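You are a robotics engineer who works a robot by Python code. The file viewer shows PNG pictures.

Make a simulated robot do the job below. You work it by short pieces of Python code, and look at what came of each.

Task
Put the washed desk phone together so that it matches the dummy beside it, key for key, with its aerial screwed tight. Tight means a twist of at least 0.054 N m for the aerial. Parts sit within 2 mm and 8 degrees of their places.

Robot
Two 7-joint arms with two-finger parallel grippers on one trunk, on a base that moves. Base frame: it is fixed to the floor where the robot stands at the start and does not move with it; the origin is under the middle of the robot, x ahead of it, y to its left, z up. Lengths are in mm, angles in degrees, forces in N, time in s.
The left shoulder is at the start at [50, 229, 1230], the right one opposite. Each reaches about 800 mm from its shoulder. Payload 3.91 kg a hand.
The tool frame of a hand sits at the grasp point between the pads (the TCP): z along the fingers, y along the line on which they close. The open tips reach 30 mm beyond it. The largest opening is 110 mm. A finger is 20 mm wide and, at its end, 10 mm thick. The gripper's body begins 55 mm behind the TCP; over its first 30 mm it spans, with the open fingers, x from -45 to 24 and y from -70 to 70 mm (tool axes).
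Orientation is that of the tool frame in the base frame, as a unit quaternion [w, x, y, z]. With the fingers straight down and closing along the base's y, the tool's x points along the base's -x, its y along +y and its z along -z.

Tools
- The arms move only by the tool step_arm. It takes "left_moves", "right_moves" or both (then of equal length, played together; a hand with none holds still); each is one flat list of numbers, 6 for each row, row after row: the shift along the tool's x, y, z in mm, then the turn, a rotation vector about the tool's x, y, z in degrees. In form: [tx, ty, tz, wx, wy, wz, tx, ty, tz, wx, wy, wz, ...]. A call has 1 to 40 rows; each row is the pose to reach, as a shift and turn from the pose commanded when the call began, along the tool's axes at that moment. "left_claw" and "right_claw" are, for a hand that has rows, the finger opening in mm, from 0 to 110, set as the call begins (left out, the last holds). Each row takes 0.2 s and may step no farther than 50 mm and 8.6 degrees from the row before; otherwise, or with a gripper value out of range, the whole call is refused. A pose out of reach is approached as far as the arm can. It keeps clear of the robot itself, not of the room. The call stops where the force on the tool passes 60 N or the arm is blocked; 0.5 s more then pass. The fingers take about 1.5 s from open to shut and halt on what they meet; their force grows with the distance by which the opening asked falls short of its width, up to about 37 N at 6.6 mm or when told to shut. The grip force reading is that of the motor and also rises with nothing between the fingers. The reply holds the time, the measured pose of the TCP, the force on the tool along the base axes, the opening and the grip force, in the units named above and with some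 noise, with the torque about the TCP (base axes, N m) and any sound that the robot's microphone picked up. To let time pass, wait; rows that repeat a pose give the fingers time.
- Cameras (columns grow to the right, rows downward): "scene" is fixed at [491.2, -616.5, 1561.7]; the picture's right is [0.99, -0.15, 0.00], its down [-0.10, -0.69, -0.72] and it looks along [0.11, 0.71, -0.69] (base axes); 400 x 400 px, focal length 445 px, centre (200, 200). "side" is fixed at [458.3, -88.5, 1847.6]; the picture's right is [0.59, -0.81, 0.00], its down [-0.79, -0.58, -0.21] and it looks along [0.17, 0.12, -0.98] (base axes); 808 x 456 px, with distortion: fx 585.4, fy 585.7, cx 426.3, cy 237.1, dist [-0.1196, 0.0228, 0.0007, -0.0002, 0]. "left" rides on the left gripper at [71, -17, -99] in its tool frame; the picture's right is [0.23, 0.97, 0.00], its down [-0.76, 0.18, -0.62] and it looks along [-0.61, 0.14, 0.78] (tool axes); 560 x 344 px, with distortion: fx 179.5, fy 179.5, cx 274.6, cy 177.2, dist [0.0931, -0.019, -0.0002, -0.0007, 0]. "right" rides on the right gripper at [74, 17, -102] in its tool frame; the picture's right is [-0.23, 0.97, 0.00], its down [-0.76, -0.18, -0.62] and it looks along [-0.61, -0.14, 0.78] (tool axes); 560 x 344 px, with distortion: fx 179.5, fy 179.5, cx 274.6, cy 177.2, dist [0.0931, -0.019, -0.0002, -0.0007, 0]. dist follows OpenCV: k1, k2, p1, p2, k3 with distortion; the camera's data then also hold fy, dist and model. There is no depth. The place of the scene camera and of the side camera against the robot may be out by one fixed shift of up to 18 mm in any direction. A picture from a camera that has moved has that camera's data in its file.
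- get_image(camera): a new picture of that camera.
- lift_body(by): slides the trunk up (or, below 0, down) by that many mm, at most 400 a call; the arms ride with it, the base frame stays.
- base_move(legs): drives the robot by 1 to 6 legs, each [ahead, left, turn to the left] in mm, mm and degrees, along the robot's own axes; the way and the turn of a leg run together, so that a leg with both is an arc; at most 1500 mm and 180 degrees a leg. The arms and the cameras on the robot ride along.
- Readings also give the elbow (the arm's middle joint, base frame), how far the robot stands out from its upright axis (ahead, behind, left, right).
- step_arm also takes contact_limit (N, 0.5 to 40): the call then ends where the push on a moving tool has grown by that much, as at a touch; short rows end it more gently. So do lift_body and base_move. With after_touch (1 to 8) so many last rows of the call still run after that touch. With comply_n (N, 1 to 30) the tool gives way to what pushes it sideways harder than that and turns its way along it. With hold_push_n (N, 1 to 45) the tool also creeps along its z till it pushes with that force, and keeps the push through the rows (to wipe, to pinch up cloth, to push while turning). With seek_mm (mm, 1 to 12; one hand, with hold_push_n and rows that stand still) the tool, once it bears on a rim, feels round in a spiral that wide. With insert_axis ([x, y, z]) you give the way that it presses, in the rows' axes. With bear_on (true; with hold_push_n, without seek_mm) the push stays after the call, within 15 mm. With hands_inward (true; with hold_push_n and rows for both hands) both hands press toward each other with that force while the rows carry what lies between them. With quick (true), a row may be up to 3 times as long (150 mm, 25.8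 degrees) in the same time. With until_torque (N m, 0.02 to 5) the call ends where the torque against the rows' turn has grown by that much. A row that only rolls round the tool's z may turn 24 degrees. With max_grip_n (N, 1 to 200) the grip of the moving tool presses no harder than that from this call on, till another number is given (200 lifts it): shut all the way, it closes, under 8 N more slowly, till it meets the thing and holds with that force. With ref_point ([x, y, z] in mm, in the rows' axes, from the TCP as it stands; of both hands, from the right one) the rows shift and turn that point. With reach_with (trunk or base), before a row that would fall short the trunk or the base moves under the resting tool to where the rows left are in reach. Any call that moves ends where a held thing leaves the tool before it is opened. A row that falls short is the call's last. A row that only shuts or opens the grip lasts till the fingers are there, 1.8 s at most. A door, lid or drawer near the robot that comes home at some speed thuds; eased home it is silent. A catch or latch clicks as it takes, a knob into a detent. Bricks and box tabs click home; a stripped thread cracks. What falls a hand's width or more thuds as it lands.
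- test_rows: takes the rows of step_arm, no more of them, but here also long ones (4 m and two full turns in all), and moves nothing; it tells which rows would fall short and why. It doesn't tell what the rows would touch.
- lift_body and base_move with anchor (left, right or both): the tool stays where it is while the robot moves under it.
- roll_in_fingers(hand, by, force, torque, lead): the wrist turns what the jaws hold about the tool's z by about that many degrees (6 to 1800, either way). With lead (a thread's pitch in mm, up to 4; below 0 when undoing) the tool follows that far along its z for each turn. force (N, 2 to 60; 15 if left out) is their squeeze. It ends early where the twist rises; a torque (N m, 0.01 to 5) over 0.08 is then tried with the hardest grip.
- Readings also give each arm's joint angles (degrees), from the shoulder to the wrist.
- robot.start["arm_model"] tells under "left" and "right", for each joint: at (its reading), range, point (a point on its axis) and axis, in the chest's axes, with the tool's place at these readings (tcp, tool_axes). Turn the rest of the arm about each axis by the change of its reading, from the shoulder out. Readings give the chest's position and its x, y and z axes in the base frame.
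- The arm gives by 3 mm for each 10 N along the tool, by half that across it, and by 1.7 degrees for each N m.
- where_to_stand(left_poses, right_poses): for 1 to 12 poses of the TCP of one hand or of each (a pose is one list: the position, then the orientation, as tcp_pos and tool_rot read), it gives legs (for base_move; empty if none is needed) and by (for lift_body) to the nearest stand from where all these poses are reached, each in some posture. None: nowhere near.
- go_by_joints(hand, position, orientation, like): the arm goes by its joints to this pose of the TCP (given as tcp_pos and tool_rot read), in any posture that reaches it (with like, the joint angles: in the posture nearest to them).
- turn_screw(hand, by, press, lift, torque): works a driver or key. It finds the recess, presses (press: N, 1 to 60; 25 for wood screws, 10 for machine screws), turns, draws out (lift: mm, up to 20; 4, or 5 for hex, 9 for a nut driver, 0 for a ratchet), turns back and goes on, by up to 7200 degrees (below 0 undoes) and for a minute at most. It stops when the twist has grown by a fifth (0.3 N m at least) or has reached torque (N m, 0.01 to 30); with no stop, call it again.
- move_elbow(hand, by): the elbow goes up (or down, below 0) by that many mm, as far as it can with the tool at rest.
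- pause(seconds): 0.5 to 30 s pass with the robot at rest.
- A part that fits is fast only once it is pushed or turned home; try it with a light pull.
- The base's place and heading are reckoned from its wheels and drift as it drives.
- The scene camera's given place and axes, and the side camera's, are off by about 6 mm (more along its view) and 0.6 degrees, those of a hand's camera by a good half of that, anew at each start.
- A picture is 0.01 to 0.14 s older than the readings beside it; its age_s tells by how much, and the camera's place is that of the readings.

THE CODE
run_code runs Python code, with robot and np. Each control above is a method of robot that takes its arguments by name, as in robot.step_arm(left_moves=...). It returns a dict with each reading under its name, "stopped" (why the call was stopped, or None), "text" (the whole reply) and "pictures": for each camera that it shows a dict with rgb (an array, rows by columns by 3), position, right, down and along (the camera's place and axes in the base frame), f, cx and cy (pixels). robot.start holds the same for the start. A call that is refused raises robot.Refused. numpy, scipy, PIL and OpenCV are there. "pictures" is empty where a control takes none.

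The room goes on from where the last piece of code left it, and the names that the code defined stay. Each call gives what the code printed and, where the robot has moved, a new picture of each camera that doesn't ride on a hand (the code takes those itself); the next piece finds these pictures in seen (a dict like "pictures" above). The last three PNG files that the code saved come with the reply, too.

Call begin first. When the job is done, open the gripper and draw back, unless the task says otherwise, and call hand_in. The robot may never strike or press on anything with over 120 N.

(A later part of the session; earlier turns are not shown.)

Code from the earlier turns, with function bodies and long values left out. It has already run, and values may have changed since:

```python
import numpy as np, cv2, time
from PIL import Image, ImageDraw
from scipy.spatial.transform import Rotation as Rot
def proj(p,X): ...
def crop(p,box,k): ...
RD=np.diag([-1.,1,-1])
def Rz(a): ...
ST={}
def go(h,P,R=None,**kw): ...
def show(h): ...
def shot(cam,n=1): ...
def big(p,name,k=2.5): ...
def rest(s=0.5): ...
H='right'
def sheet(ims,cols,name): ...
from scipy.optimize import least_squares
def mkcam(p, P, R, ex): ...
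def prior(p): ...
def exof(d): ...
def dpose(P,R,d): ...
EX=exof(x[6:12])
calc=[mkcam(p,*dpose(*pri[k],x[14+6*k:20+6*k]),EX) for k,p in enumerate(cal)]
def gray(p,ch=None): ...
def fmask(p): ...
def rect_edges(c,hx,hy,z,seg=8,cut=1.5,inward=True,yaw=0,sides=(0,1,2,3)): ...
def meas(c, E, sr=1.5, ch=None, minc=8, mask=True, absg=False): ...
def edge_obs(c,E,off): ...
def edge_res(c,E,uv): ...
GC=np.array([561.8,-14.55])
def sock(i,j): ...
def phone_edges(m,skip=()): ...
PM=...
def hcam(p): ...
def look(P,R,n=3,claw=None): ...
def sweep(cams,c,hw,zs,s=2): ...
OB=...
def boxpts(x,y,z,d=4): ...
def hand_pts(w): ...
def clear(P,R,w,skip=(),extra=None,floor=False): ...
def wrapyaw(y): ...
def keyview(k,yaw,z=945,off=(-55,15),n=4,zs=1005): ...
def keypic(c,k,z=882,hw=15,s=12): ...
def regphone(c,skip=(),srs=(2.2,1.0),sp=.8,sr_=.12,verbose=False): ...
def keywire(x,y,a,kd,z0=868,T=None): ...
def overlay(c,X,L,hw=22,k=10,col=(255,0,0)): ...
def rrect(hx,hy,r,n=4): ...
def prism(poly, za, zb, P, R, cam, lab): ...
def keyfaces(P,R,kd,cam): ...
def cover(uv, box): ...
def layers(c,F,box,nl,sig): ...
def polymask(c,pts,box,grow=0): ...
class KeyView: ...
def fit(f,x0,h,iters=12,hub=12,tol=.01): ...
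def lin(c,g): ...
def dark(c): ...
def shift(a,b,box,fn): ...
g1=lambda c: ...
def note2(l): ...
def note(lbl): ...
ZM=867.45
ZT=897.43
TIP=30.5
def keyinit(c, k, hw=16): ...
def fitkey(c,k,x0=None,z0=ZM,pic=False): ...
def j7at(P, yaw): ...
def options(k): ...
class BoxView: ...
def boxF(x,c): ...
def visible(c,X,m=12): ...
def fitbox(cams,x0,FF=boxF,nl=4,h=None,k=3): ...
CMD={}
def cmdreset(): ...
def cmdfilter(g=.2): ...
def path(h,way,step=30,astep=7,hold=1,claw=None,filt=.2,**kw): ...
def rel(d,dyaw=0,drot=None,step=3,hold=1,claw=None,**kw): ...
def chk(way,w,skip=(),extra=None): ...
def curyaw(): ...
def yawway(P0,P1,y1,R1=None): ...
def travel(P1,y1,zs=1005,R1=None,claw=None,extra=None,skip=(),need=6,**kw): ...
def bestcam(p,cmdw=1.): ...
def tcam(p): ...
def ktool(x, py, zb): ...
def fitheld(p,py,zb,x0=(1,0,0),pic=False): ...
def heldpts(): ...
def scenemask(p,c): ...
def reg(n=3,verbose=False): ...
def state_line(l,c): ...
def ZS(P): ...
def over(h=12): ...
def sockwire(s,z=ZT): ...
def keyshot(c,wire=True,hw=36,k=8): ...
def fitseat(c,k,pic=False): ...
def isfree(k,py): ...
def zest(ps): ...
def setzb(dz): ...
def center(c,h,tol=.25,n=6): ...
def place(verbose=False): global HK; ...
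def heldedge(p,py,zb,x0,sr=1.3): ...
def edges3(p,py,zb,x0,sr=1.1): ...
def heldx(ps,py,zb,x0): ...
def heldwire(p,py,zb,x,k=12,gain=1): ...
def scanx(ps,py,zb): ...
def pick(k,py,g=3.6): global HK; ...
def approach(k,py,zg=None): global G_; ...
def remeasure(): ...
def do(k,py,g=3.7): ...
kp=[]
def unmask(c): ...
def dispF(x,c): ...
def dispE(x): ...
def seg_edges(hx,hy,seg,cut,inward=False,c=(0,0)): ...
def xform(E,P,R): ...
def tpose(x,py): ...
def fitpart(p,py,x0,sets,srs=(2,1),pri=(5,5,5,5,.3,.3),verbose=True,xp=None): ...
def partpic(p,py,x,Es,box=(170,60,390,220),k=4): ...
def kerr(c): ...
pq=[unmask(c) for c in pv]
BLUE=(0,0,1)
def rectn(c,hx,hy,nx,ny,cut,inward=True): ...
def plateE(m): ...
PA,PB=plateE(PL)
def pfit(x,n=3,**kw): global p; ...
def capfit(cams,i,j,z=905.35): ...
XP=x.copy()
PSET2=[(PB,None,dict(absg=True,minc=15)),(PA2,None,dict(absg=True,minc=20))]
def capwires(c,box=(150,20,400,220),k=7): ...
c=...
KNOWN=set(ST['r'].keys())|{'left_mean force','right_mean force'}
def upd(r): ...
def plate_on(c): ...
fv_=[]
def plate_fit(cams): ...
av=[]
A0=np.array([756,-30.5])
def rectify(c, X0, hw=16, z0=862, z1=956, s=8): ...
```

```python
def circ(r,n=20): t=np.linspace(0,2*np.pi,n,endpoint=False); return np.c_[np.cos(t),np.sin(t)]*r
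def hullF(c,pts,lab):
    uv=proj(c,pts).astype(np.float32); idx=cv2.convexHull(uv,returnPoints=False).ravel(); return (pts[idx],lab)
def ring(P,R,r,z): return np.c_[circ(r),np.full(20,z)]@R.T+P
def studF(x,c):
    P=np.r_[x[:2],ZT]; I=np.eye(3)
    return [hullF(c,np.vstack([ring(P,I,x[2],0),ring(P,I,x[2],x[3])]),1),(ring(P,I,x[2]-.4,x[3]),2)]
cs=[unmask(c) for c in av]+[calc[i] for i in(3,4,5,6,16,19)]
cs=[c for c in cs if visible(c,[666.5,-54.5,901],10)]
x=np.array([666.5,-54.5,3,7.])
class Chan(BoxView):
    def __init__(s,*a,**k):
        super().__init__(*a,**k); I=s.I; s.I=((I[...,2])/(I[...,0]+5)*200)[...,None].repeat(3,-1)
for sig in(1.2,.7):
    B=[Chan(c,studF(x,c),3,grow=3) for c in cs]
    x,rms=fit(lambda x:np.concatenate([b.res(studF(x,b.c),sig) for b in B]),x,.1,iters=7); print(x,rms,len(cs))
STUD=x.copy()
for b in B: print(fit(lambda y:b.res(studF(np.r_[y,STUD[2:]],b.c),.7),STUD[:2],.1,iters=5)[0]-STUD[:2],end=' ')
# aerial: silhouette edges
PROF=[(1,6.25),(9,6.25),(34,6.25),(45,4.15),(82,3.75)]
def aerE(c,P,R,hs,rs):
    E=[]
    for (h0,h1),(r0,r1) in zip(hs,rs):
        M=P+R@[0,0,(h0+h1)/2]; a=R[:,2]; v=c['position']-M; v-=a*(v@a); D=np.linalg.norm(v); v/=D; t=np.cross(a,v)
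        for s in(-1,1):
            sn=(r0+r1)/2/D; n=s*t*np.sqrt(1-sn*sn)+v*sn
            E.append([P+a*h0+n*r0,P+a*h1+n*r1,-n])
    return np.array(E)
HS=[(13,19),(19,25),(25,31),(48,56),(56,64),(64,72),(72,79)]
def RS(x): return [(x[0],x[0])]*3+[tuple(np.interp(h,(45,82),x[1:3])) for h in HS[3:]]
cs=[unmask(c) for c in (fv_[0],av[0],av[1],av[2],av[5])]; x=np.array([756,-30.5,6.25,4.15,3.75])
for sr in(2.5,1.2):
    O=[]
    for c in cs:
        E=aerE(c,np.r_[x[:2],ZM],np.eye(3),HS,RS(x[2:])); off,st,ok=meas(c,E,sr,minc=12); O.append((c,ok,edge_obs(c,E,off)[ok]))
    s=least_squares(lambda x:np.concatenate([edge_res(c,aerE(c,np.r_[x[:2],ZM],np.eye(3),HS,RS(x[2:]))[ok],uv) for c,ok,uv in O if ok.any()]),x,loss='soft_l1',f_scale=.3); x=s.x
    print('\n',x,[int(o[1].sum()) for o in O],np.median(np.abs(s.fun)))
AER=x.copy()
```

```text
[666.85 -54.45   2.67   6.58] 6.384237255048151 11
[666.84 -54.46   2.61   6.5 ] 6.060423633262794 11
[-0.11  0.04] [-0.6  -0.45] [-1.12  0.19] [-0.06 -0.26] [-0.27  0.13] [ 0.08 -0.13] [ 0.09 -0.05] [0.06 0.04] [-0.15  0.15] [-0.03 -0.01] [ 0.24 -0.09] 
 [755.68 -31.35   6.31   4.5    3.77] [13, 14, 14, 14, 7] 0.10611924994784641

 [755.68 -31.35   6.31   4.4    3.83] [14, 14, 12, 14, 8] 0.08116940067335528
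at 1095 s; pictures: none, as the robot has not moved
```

```python
# registration model now includes the seated plate's outline
_pe=phone_edges
PBW=xform(PB,np.r_[GC,ZT+1.6],np.eye(3)); PBW[:,2]*=-1
def regphone(c,skip=(),srs=(2.2,1.0),sp=.8,sr_=.12,verbose=False):
    E,tag=_pe(PM,skip); P0,R0=prior(c); d=np.zeros(6); gray(c); fmask(c)
    E=np.vstack([E,PBW[((PBW[:,0]-c['position'])*PBW[:,2]).sum(1)<0]])
    for sr in srs:
        cc=mkcam(c,*dpose(P0,R0,d),EX); off,st,ok=meas(cc,E,sr,minc=12); uv=edge_obs(cc,E,off)[ok]; Ek=E[ok]
        if ok.sum()<4: break
        f=lambda d: np.r_[edge_res(mkcam(c,*dpose(P0,R0,d),EX),Ek,uv)/.15,d[:3]/sp*.7,d[3:]/sr_*.7]
        s=least_squares(f,d,loss='cauchy',f_scale=2); d=s.x
    cc=mkcam(c,*dpose(P0,R0,d),EX); cc['n']=int(ok.sum()); cc['d']=d; cc['sd']=np.ones(6)
    if ok.sum()>=4:
        cc['rms']=float(np.median(np.abs(s.fun[:-6]))*.15); cc['sd']=np.sqrt(np.diag(np.linalg.inv(s.jac.T@s.jac)))
        if verbose: print('reg n',cc['n'],'med %.2f'%cc['rms'],'d',d,'sd',cc['sd'][:3])
    return cc
OB['aer']=(755.7,-31.35,6.4,6.4,0,952)
travel([755.7,-31.35,1000],-60,zs=1005,claw=44); 
r=go(H,[755.7,-31.35,960],-60,step=8,hold=2,contact_limit=3); c=reg(3,True); print(c['P'])
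r=go(H,[755.7,-31.35,ZM+12+TIP],-60,step=6,hold=3,contact_limit=3,filt=0); rest(.5); c=reg(3,True); print(c['P'],np.degrees(c['Rt'][:2,2]))
def aerwire(c,P,R,box=(225,105,335,215),k=8,gain=1.5):
    q=dict(c); q['rgb']=np.clip(c['f32']*gain,0,255).astype(np.uint8); im=crop(q,box,k); d=ImageDraw.Draw(im)
    for h,r in((0,6.3),(10,6.3),(35,6.3)):
        for a in (proj(c,ring(P,R,r,h))-box[:2]+.5)*k-.5: d.ellipse([a[0]-1.5,a[1]-1.5,a[0]+1.5,a[1]+1.5],fill=(255,0,0))
    return im
aerwire(c,np.r_[AER[:2],ZM],np.eye(3)).save('c.png')
```

```text
reg n 22 med 0.05 d [-0.26 -0.42  0.26  0.07 -0.1   0.09] sd [0.34 0.66 0.92]
[755.05 -33.07 960.76]
reg n 18 med 0.04 d [ 0.1   0.08  0.52  0.03 -0.02  0.16] sd [0.38 0.78 0.78]
[756.48 -32.5  910.66] [-0.05 -0.  ]
at 1104 s; pictures: scene, side, c.png
```

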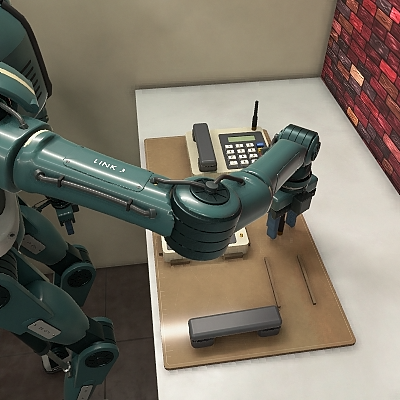

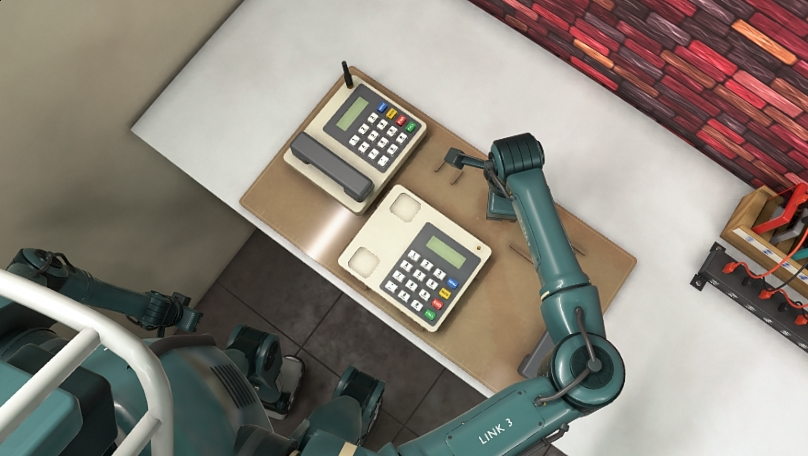

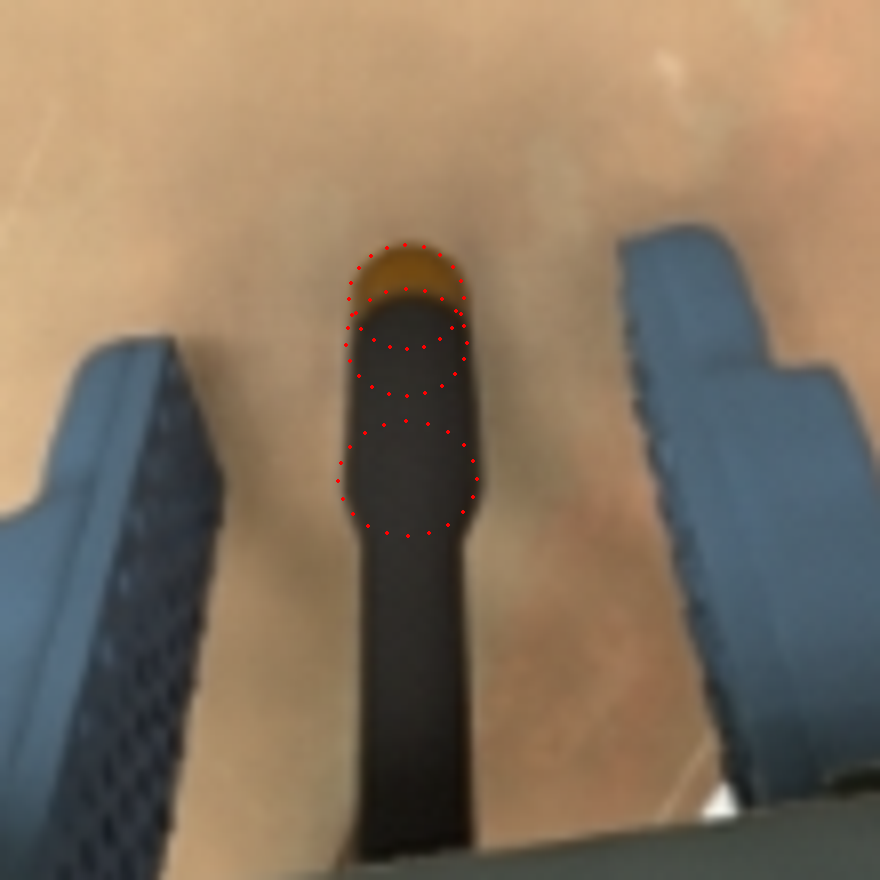

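```python
def arcE(c,P,R,h,r,n=5,span=110):
    a=R[:,2]; v=c['position']-(P+a*h); v-=a*(v@a); v/=np.linalg.norm(v); t=np.cross(a,v); b=np.radians(np.linspace(-span/2,span/2,n+1)); E=[]
    for b0,b1 in zip(b[:-1],b[1:]):
        f=lambda q:v*np.cos(q)+t*np.sin(q); E.append([P+a*h+r*f(b0),P+a*h+r*f(b1),-f((b0+b1)/2)])
    return np.array(E)
def aerfit(p,zb,x0=(0,0),sil=True,hb=None):
    c=tcam(p); x=np.array(x0,float); Ra=RD.copy()
    def Es(x):
        P=np.r_[x[:2],zb]; return [arcE(c,P,Ra,0,6.3),aerE(c,P,Ra,[(3,9),(13,19),(19,25),(25,31)] if sil else [(2,8)],[(6.3,6.3)]*4)]
    for sr in(2,1):
        O=[]
        for E in Es(x):
            off,st,ok=meas(c,E,sr,ch=BLUE,minc=8,mask=False); O.append((ok,edge_obs(c,E,off)[ok]))
        s=least_squares(lambda x:np.concatenate([edge_res(c,E[ok],uv) for E,(ok,uv) in zip(Es(x),O) if ok.any()]+[x*.01]),x,loss='soft_l1',f_scale=.2); x=s.x
    E=arcE(c,np.r_[x[:2],zb],Ra,11,6.3,3,70); off,st,ok=meas(c,E,1.5,ch=(1,0,-1),minc=5,mask=False)
    print('  aerial in tool',x,[int(o[0].sum()) for o in O],'med %.2f'%np.median(np.abs(s.fun)),'ring off',off); return x
zs_=[]
for it in range(7):
    p=shot(H,3); zs_.append(prior(p)[0][2]-CMD['P'][2]); zt=CMD['P'][2]+np.sum(zs_)/(len(zs_)+.7); a=aerfit(p,zt-ZM)
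    if abs(a[0])<.33 and abs(a[1])<.6: break
    rel(CMD['R']@np.array([a[0],a[1],0])*.85,hold=3)
print(zt,np.degrees(prior(p)[1][:2,2]))
rel((0,0,0),hold=4,claw=18); rel((0,0,0),hold=9,claw=0,max_grip_n=20); show(H); p1=shot(H,3); ZB=zt-ZM; a=aerfit(p1,ZB,sil=False)
rel((0,0,10),step=3,hold=4); show(H); p2=shot(H,3); a=aerfit(p2,ZB,sil=False)
sheet([aerwire(tcam(q),np.r_[a,ZB],RD,k=6) for q in(p1,p2)],2,'c.png')
```

```text
aerial in tool [1.67 0.43] [5, 8] med 0.04 ring off [-0.02  0.01 -0.01]
  aerial in tool [ 0.74 -0.25] [5, 8] med 0.05 ring off [-0.11 -0.09 -0.05]
  aerial in tool [-0.64 -0.05] [5, 8] med 0.05 ring off [0.13 0.04 0.06]
  aerial in tool [-0.59 -0.06] [5, 8] med 0.04 ring off [0.16 0.16 0.16]
  aerial in tool [0.26 0.61] [5, 8] med 0.05 ring off [-0.02 -0.12 -0.01]
  aerial in tool [ 0.19 -0.24] [5, 8] med 0.07 ring off [ 0.01 -0.08 -0.01]
910.2345694551627 [-0.03 -0.  ]
right [755.9 -31.1 909.4] yaw -60.2 tilt [0. 0.] F [-0.5, 0.6, 0.9] [-0.02, 0.11, -0.05] w 12.3 gf 20.2 q [76.0, 42.8, -91.3, 77.8, -97.9, 77.4, -68.8] chest [172.2, 92.1, 1225.9]
  aerial in tool [0.23 0.  ] [5, 1] med 0.07 ring off [ 0.19 -0.1  -0.01]
right [755.4 -31.2 920. ] yaw -60.2 tilt [0. 0.] F [0.2, 0.5, 0.0] [-0.26, 0.12, -0.13] w 12.3 gf 20.5 q [76.9, 43.2, -90.9, 78.6, -97.5, 78.5, -68.5] chest [172.2, 92.1, 1225.9]
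  aerial in tool [ 0.22 -0.02] [5, 1] med 0.05 ring off [ 0.17 -0.1  -0.02]
at 1115 s; pictures: scene, side, c.png
```

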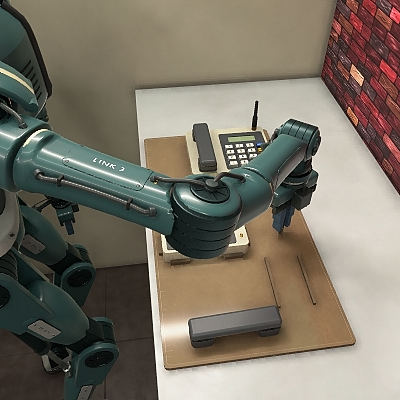

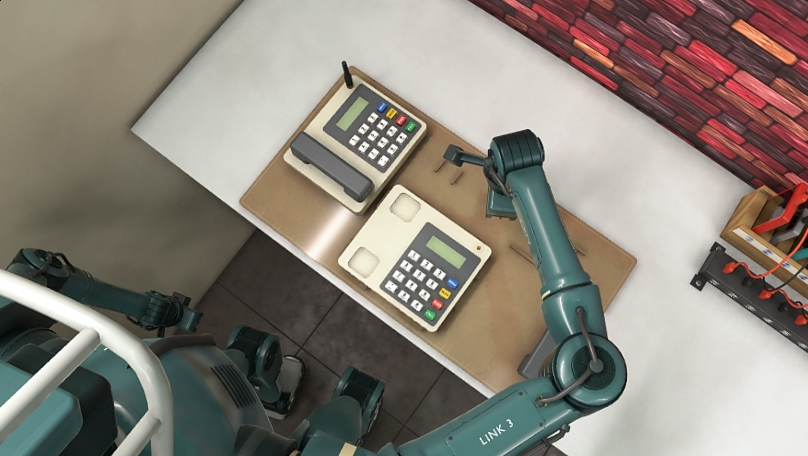

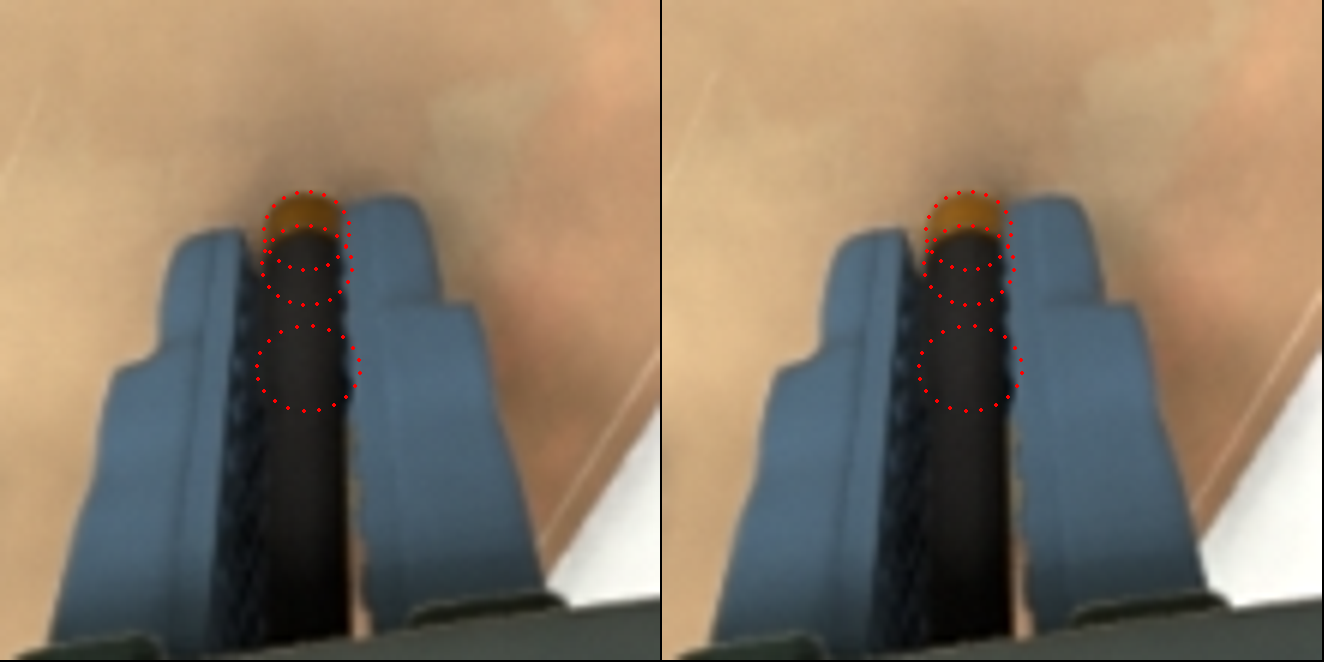

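```python
OB.pop('aer')
HK=dict(k='aer',py=30,Pk=np.array([a[0],0,ZB]),Rk=RD@Rz(-30),T=np.r_[666.85,-54.5,ZT+6.6],pts=boxpts((-6.4,6.4),(-6.4,6.4),(0,50),4)@RD.T+[a[0],0,ZB])
P=HK['T']+[0,0,12+ZB]
travel(P,30,zs=975,extra=HK['pts'],step=15); rest(.5); show(H); print([l for l in ST['r']['text'].splitlines() if 'allow' in l])
c=reg(3,True); e,w=state_line('hover',c)
q=unmask(c); b=Chan(q,studF(STUD,q),3,grow=2); print('stud seen at',fit(lambda y:b.res(studF(np.r_[y,STUD[2:]],q),.7),STUD[:2],.1,iters=5))
overlay(c,HK['T'],None,36,9).save('c.png'); big(c,'r.png',2)
```

```text
Traceback (most recent call last):
  File "code103", line 5, in <module>
    travel(P,30,zs=975,extra=HK['pts'],step=15); rest(.5); show(H); print([l for l in ST['r']['text'].splitlines() if 'allow' in l])
    ~~~~~~^^^^^^^^^^^^^^^^^^^^^^^^^^^^^^^^^^^^^
  File "code50", line 49, in travel
    r=path(H,way[:1],hold=0,filt=0,step=25,**kw); way=way[1:]
TypeError: path() got multiple values for keyword argument 'step'
at 1115 s; pictures: none, as the robot has not moved
```

```python
travel(P,30,zs=975,extra=HK['pts']); rest(.5); show(H); print([l for l in ST['r']['text'].splitlines() if 'allow' in l])
c=reg(3,True); e,w=state_line('hover',c)
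q=unmask(c); b=Chan(q,studF(STUD,q),3,grow=2); print('stud seen at',fit(lambda y:b.res(studF(np.r_[y,STUD[2:]],q),.7),STUD[:2],.1,iters=5))
overlay(c,HK['T'],None,36,9).save('c.png'); big(c,'r.png',2)
```

```text
right [667.2 -55.5 958.7] yaw 29.8 tilt [ 0.25 -0.05] F [-0.1, -0.4, -0.4] [-0.38, -0.16, 0.13] w 12.3 gf 20.5 q [79.1, 57.7, -90.6, 105.9, -98.6, 82.1, -146.0] chest [172.2, 92.1, 1225.9]
[]
reg n 47 med 0.08 d [-0.09  0.19 -0.93 -0.06 -0.03  0.09] sd [0.15 0.07 0.19]
  hover  err [ 0.82 -1.3  11.28] rot [-0.07 -0.26 -0.01] n 47 sd [0.15 0.07 0.19] F [-0.38, -0.16, 0.13]
stud seen at (array([666.4, -54.6]), 9.79127029055134)
at 1120 s; pictures: scene, side, c.png, r.png
```

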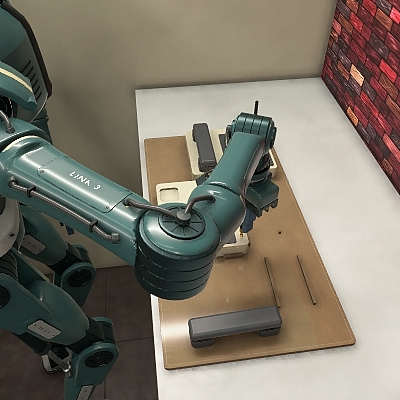

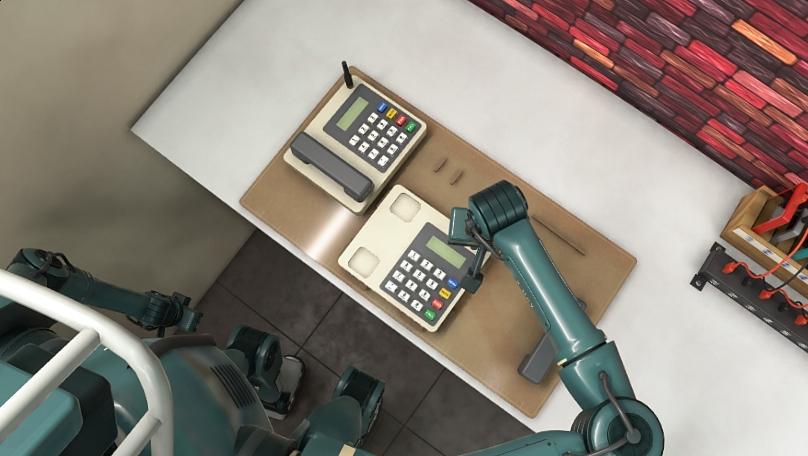

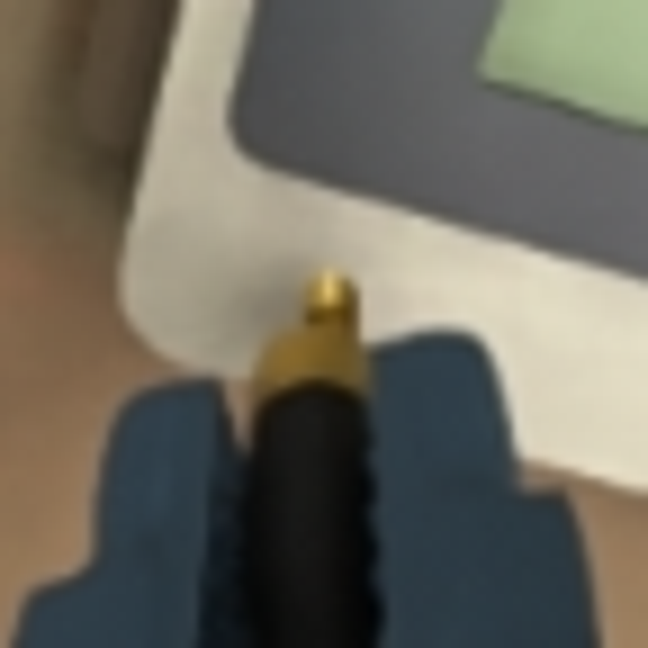

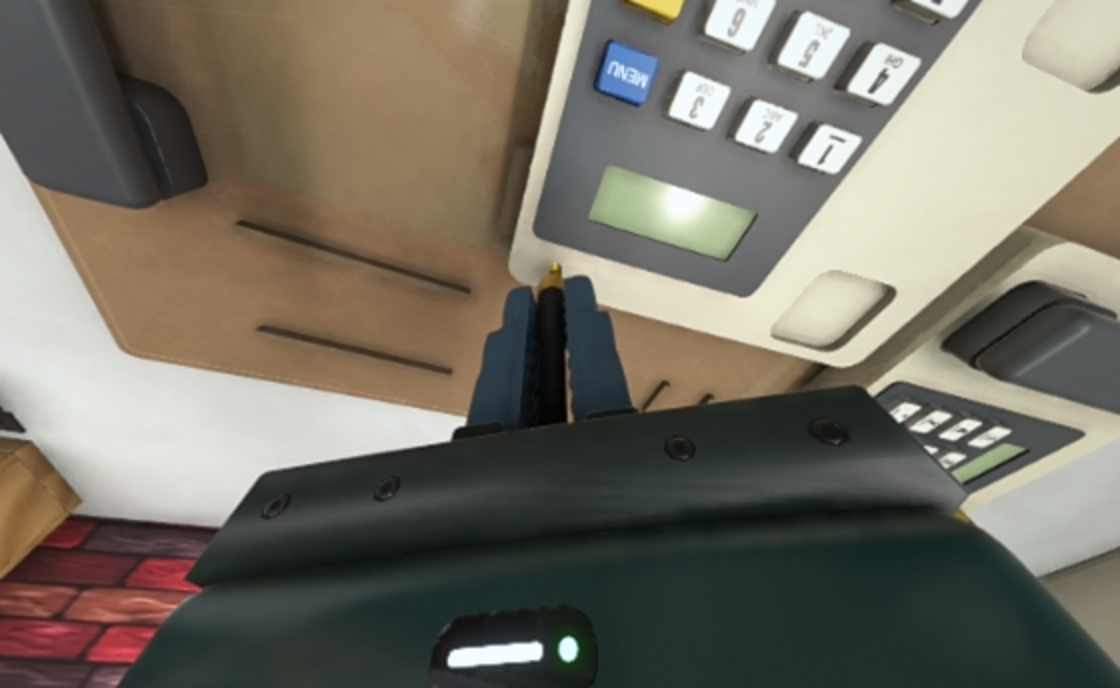

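```python
c=center(c,2,tol=.33,n=7)
for i in range(12):
    rel((0,0,-1),hold=4); c=reg(2); e,w=state_line('down',c); F=np.array(ST['r']['right_mean force'])
    if F[2]>1.6 or np.abs(F[:2]).max()>3: break
    if e[2]>.3 and np.abs(e[:2]).max()>.55: rel(np.r_[-e[:2]*.7,0],hold=3)
print(ST['r']['right_ft_torque']); overlay(c,HK['T'],None,30,10).save('c.png')
```

```text
centred in 3 [-0.04  0.17  1.9 ] [-0.62 -0.18 -0.07]
  down   err [-0.06  0.21  0.91] rot [-0.61 -0.19 -0.06] n 42 sd [0.15 0.06 0.17] F [0.21, -0.28, 0.31]
  down   err [-0.17 -0.67 -0.21] rot [-0.59 -0.19 -0.05] n 42 sd [0.15 0.06 0.17] F [0.03, 0.19, -0.44]
  down   err [-0.09  0.31 -1.19] rot [-0.61 -0.18 -0.04] n 42 sd [0.15 0.06 0.17] F [-0.03, 0.05, 0.18]
  down   err [-0.12 -0.04 -2.8 ] rot [-0.32 -0.12  0.03] n 41 sd [0.15 0.06 0.17] F [0.12, -0.09, -0.65]
  down   err [-0.13 -0.06 -2.83] rot [-0.34 -0.12  0.05] n 39 sd [0.15 0.06 0.17] F [-0.37, -0.89, 2.07]
[0.13, 0.02, 0.0]
at 1129 s; pictures: scene, side, c.png
```

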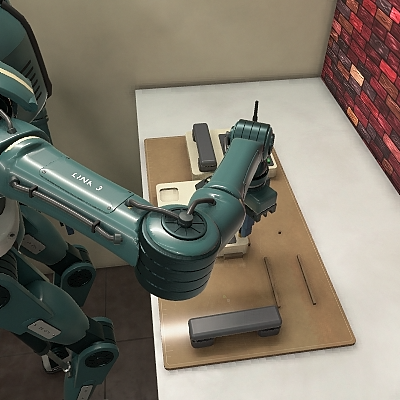

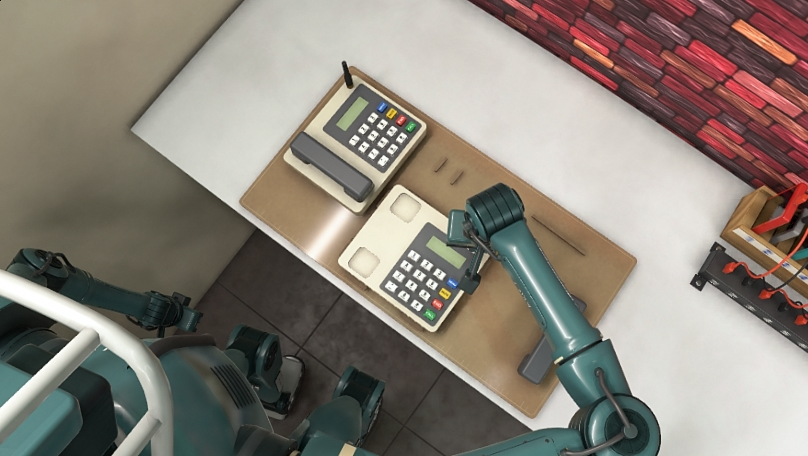

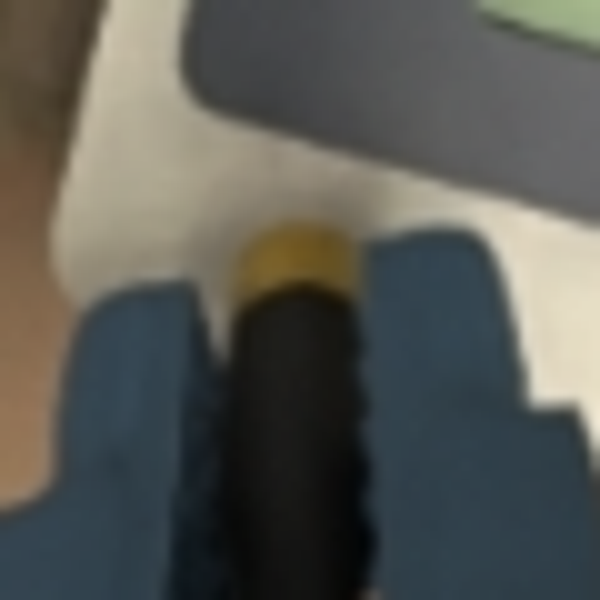

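```python
def twist(n=6):
    T=[];F=[]
    for i in range(n): r=rest(.5); T.append(r['right_ft_torque']); F.append(r['right_mean force'])
    return np.mean(T,0),np.mean(F,0)
def aer_state(l):
    T,F=twist(3); c=reg(2); e,w=kerr(c); print(l,'foot over top %.2f'%(e[2]+6.6),'off',e[:2],'tilt',np.degrees(c['Rt'][:2,2]),'F',F,'T',T.round(3),'j7',ST['r']['right_joint angles'][6],'n',c['n'],'sd',c['sd'][:3]); return c,e,F,T
def turn(deg,dz=0,dxy=(0,0),astep=12,**kw):
    R1=CMD['R']@Rz(deg)
    return path(H,[(CMD['P']+[dxy[0],dxy[1],dz],R1)],astep=astep,hold=2,filt=0,**kw)
rel((0,0,0),drot=(.3,.1,0),hold=3)
c,e,F,T=aer_state('start')
for i in range(5):
    r=turn(60,dz=-.5 if F[2]<1.8 else 0,until_torque=.06); c,e,F,T=aer_state('%d'%(60*i+60))
    if r['stopped'] or np.abs(F).max()>8: break
```

```text
start foot over top 3.74 off [-0.11 -0.07] tilt [ 0.17 -0.36] F [ 2.71 -1.08  2.17] T [0.11 0.06 0.02] j7 -145.6 n 40 sd [0.15 0.06 0.17]
60 foot over top 3.92 off [-0.2  -0.04] tilt [-0.18 -0.28] F [ 0.27 -2.78  0.94] T [ 0.05 -0.04  0.  ] j7 -85.8 n 32 sd [0.14 0.28 0.4 ]
120 foot over top 4.38 off [-0.15 -0.07] tilt [ 0.45 -0.09] F [ 2.07 -2.97  2.86] T [ 0.03  0.01 -0.  ] j7 -25.8 n 29 sd [0.13 0.17 0.25]
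180 foot over top 3.58 off [ 0.01 -0.35] tilt [ 0.08 -0.08] F [ 0.59 -2.76  1.  ] T [ 0.04 -0.04  0.01] j7 33.8 n 54 sd [0.11 0.1  0.31]
240 foot over top 3.44 off [-0.25 -0.17] tilt [-0.1  -0.05] F [-0.14 -3.11  2.85] T [0.04 0.01 0.01] j7 93.8 n 21 sd [0.36 0.26 1.07]
300 foot over top 2.59 off [-0.46  0.04] tilt [ 0.1  -0.23] F [ 0.22 -1.05  2.72] T [ 0.03  0.   -0.  ] j7 153.4 n 21 sd [0.83 0.32 0.84]
at 1147 s; pictures: scene, side
```

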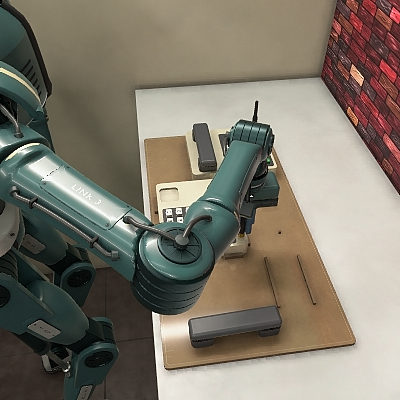

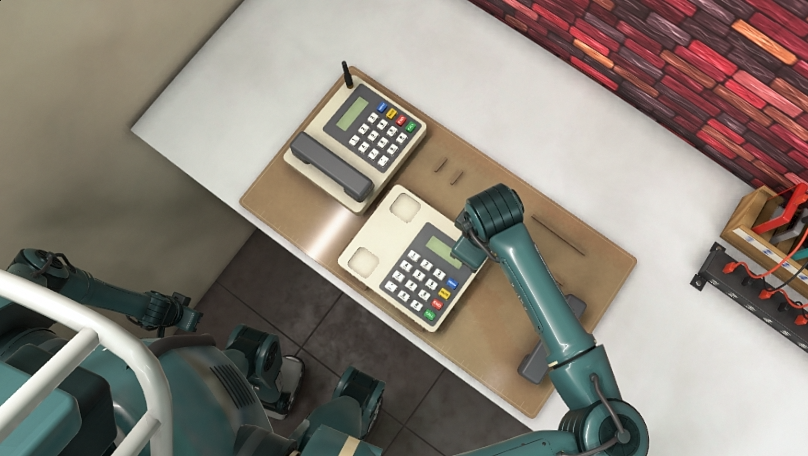

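```python
import inspect
c,e,F,T=aer_state('now')
print(c['P'])
print(ST['r']['text'])
big(c,'a0.png',3)
```

```text
now foot over top 2.58 off [-0.46  0.04] tilt [ 0.1  -0.23] F [ 0.32 -1.03  2.43] T [ 0.01 -0.   -0.01] j7 153.4 n 21 sd [0.83 0.32 0.84]
[666.32 -54.07 942.8 ]
t: 1148.2
left_tcp_pos: [214.4, 424.7, 481.9]
left_tool_rot: [0.002, -0.129, 0.992, 0.001]
left_contact_force: [-0.4, -0.9, -0.2]
left_mean force: [0.22, 0.0, 0.18]
left_ft_torque: [0.01, -0.03, -0.01]
left_gripper_width: 20.2
left_gripper_force: 0.1
left_joint angles: [15.7, 32.5, -108.8, 51.6, -163.0, 17.1, -90.5]
left_elbow: [188.5, 489.4, 966.5]
right_tcp_pos: [666.1, -53.1, 943.7]
right_tool_rot: [-0.001, -0.704, 0.71, -0.001]
right_contact_force: [0.9, -0.9, 2.4]
right_mean force: [0.04, -1.14, 2.18]
right_ft_torque: [0.03, 0.03, -0.02]
right_gripper_width: 12.2
right_gripper_force: 20.5
right_joint angles: [67.1, 56.4, -78.3, 105.2, -104.1, 86.1, 153.4]
right_elbow: [512.3, -311.2, 1160.4]
trunk travel left (down, up): [-447.0, 56.0]
robot x, y, heading: [172.9, 89.7, 14.7]
stands out: [499.0, 295.0, 445.0, 543.0]
chest position: [172.3, 91.0, 1227.6]
chest axes: [[0.9658, 0.2593, 0.0002], [-0.2593, 0.9658, 0.0], [-0.0002, 0.0, 1.0]]
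stops so far: 1
at 1148 s; pictures: scene, side, a0.png
```

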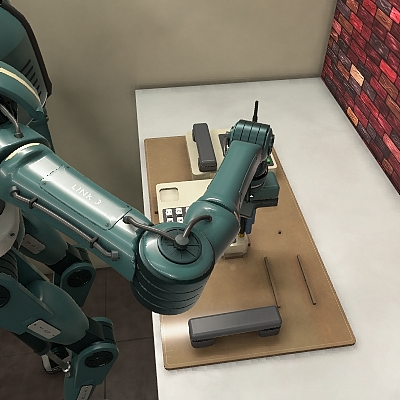

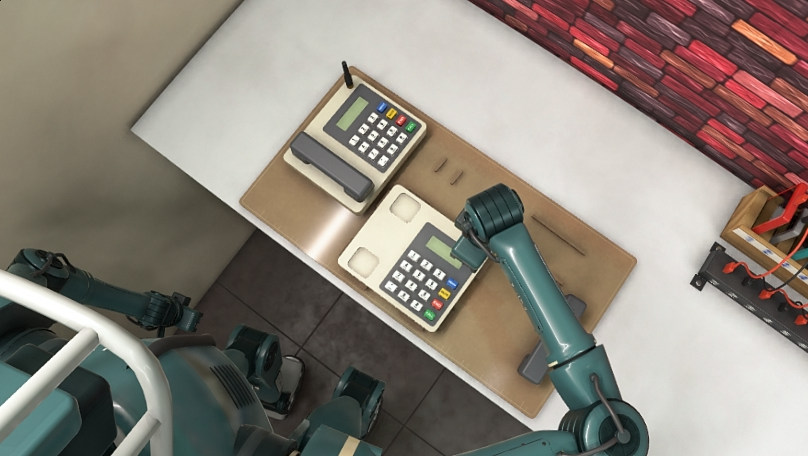

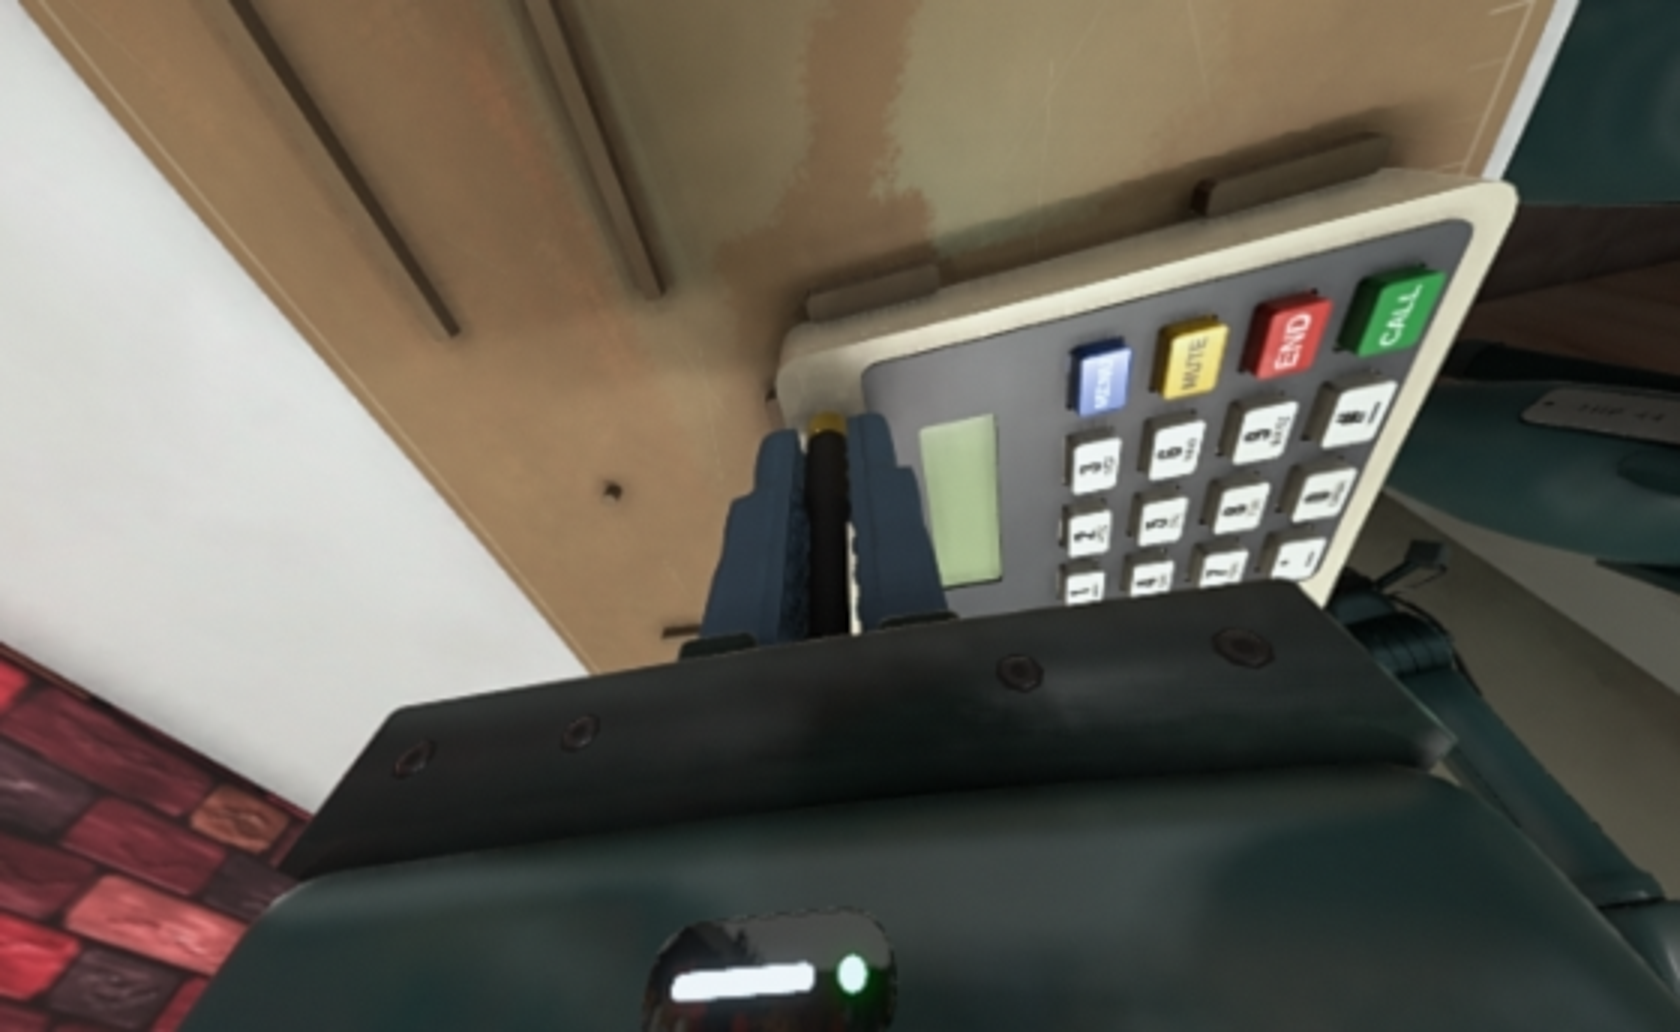

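```python
rel([0,0,1]); T,F=twist(3); print('up1',F,T.round(3))
rel([0,0,1]); T,F=twist(3); print('up2',F,T.round(3))
if F[2]>-1.5:
    print('not clearly held')
aer_state('pull');
```

```text
up1 [-0.11 -0.36  0.12] [ 0.03 -0.02 -0.02]
up2 [ 0.05  0.07 -2.61] [ 0.02 -0.03  0.03]
pull foot over top 3.03 off [ 0.02 -0.09] tilt [ 0.03 -0.24] F [ 0.06 -0.19 -2.38] T [ 0.   -0.01 -0.03] j7 153.0 n 21 sd [0.85 0.32 0.86]
at 1154 s; pictures: scene, side
```

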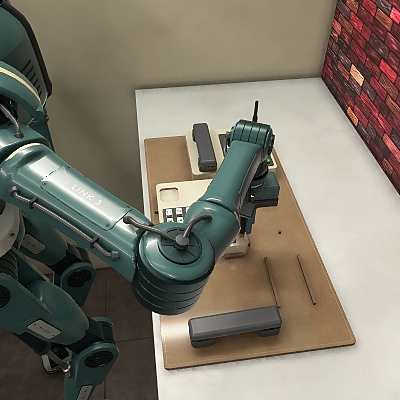

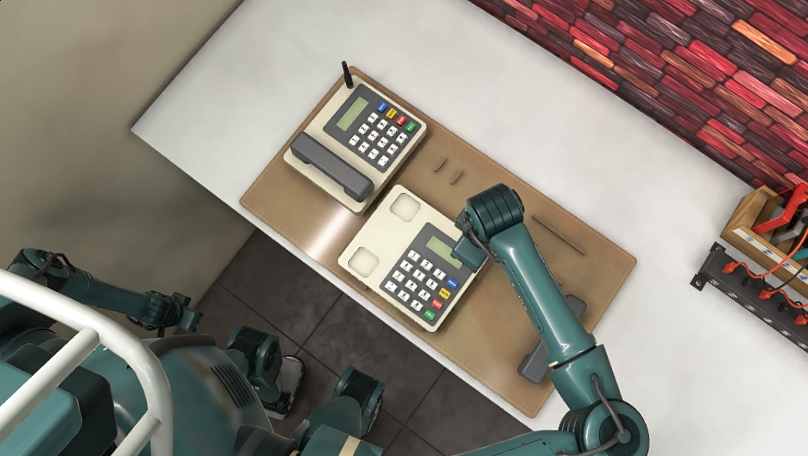

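```python
rel([0,0,-1]); T,F=twist(2); print(F,T.round(3))
HK_aer=dict(HK)
r=rel([0,0,0],claw=24,hold=4); print(r['right_gripper_width'])
r=turn(-300); print(r['right_joint angles'], r['right_contact_force'])
c,e,F,T=aer_state('wound back'); print(c['P'])
big(c,'a1.png',3)
```

```text
[-0.25 -0.21 -0.45] [ 0.01 -0.03  0.  ]
23.9
  >> right hand out of reach, approached as far as the arm can: row 4 (row 4: joint 6, 7 at its end (1 is at the shoulder); short by 2.0 mm and 13.0 degrees)
[31.2, 36.6, -25.6, 105.2, -131.3, 114.6, 173.0] [-0.2, -0.2, 0.4]
wound back foot over top 1.34 off [ 0.62 -1.18] tilt [ 0.13 -0.04] F [-0.   -0.04  0.  ] T [-0.  0.  0.] j7 173.0 n 30 sd [0.29 0.09 0.2 ]
[667.5  -55.46 941.55]
at 1160 s; pictures: scene, side, a1.png
```

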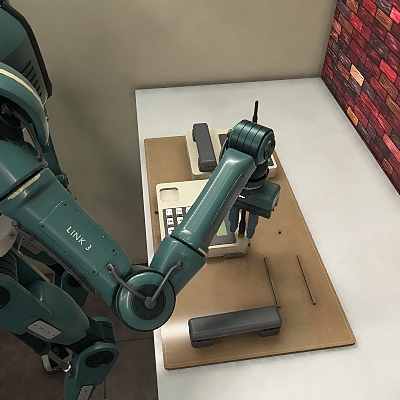

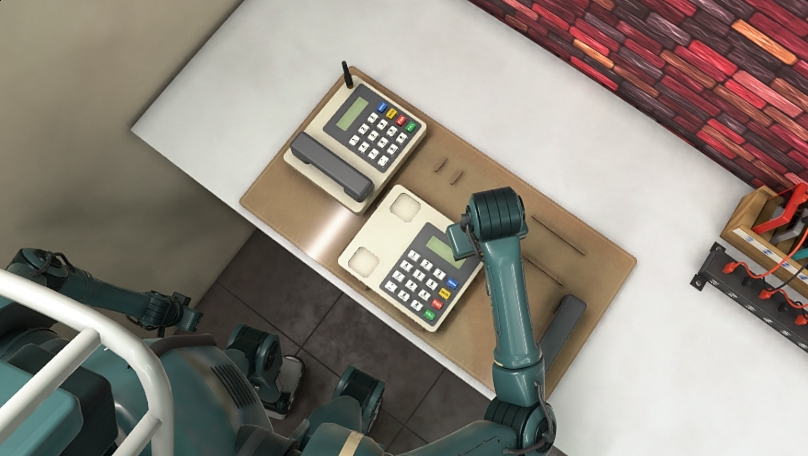

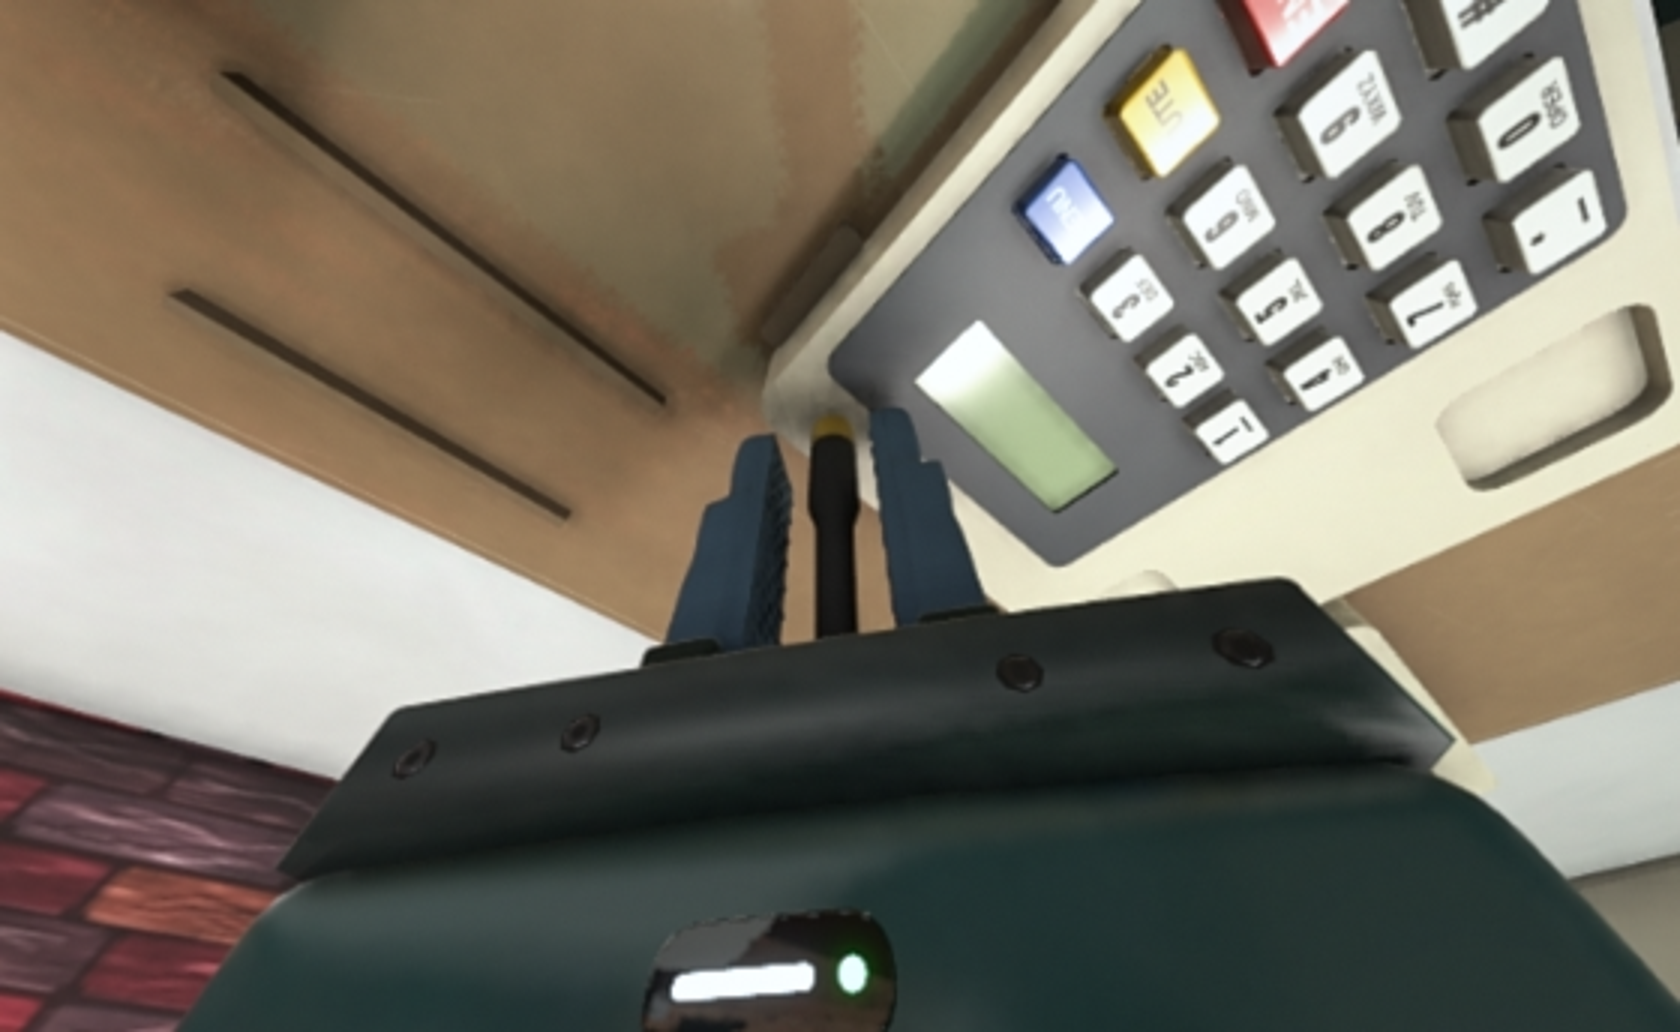

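```python
cmdreset(); print(CMD)
for k in range(2):
    r=turn(-60); print(r['right_joint angles'], r['right_contact_force'], r['right_elbow'], r['right_tcp_pos'], r['right_tool_rot'])
print(CMD)
c=reg(2); print(c['P'],c['Rt'],c['n'],c['sd'])
```

```text
{'P': array([667.2, -55.2, 942. ]), 'R': array([[-0.58, -0.82,  0.  ],
       [-0.82,  0.58, -0.  ],
       [-0.  , -0.  , -1.  ]])}
[41.5, 47.9, -43.8, 105.3, -118.2, 102.7, 121.4] [-0.5, -0.2, 0.1] [486.5, -291.7, 1073.3] [666.3, -53.9, 941.0] [-0.001, 0.843, -0.539, 0.001]
[46.8, 50.8, -51.3, 105.0, -114.3, 98.7, 63.4] [0.1, 0.0, -0.3] [494.7, -298.6, 1091.8] [667.2, -53.1, 942.2] [-0.001, 0.999, -0.045, 0.001]
{'P': array([667.2, -55.2, 942. ]), 'R': array([[ 1.  , -0.09,  0.  ],
       [-0.09, -1.  , -0.  ],
       [ 0.  ,  0.  , -1.  ]])}
[668.33 -55.01 942.45] [[ 1.   -0.09  0.  ]
 [-0.09 -1.   -0.  ]
 [ 0.   -0.   -1.  ]] 25 [0.29 0.37 0.66 0.13 0.14 0.07]
at 1163 s; pictures: scene, side
```

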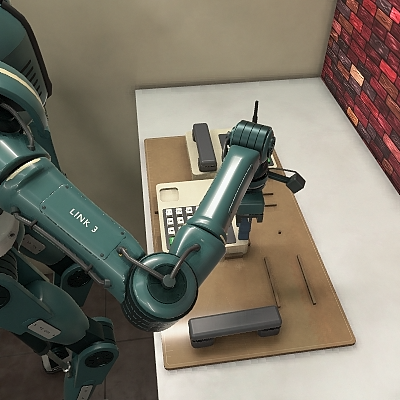

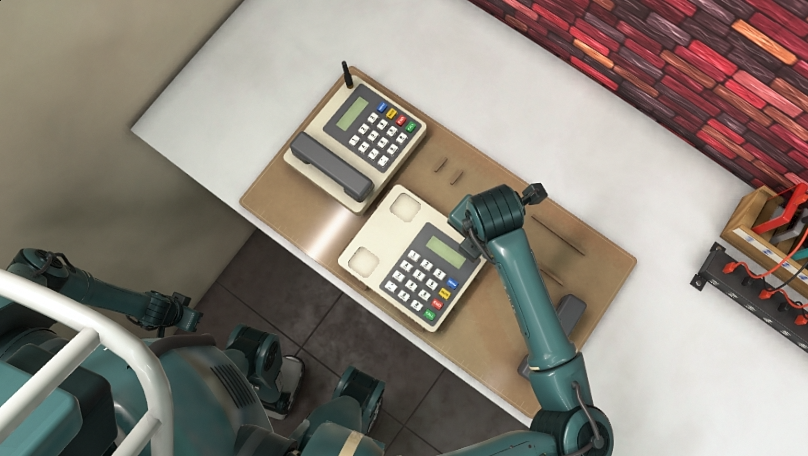

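```python
def turn(deg,dz=0,dxy=(0,0),astep=12,**kw):
    n=int(np.ceil(abs(deg)/60)); d=np.array([dxy[0],dxy[1],dz],float)
    way=[(CMD['P']+d*(i+1)/n,CMD['R']@Rz(deg*(i+1)/n)) for i in range(n)]
    return path(H,way,astep=astep,hold=2,filt=0,**kw)
r=turn(-200,dxy=(-1,0.5)); print(r['right_joint angles'], r['right_contact_force'], r['right_elbow'], r['right_tcp_pos'], r['right_tool_rot'])
c=reg(3); print(c['P'],np.degrees(c['Rt'][:2,2]),c['n'],c['sd'])
big(c,'a1.png',3)
```

```text
[59.8, 55.6, -69.0, 105.3, -107.1, 89.6, -133.1] [0.4, -1.4, 1.0] [507.0, -307.6, 1137.7] [666.4, -54.1, 940.8] [0.001, -0.128, 0.992, 0.003]
[666.35 -54.61 941.59] [0.19 0.25] 43 [0.17 0.06 0.18 0.06 0.1  0.04]
at 1168 s; pictures: scene, side, a1.png
```

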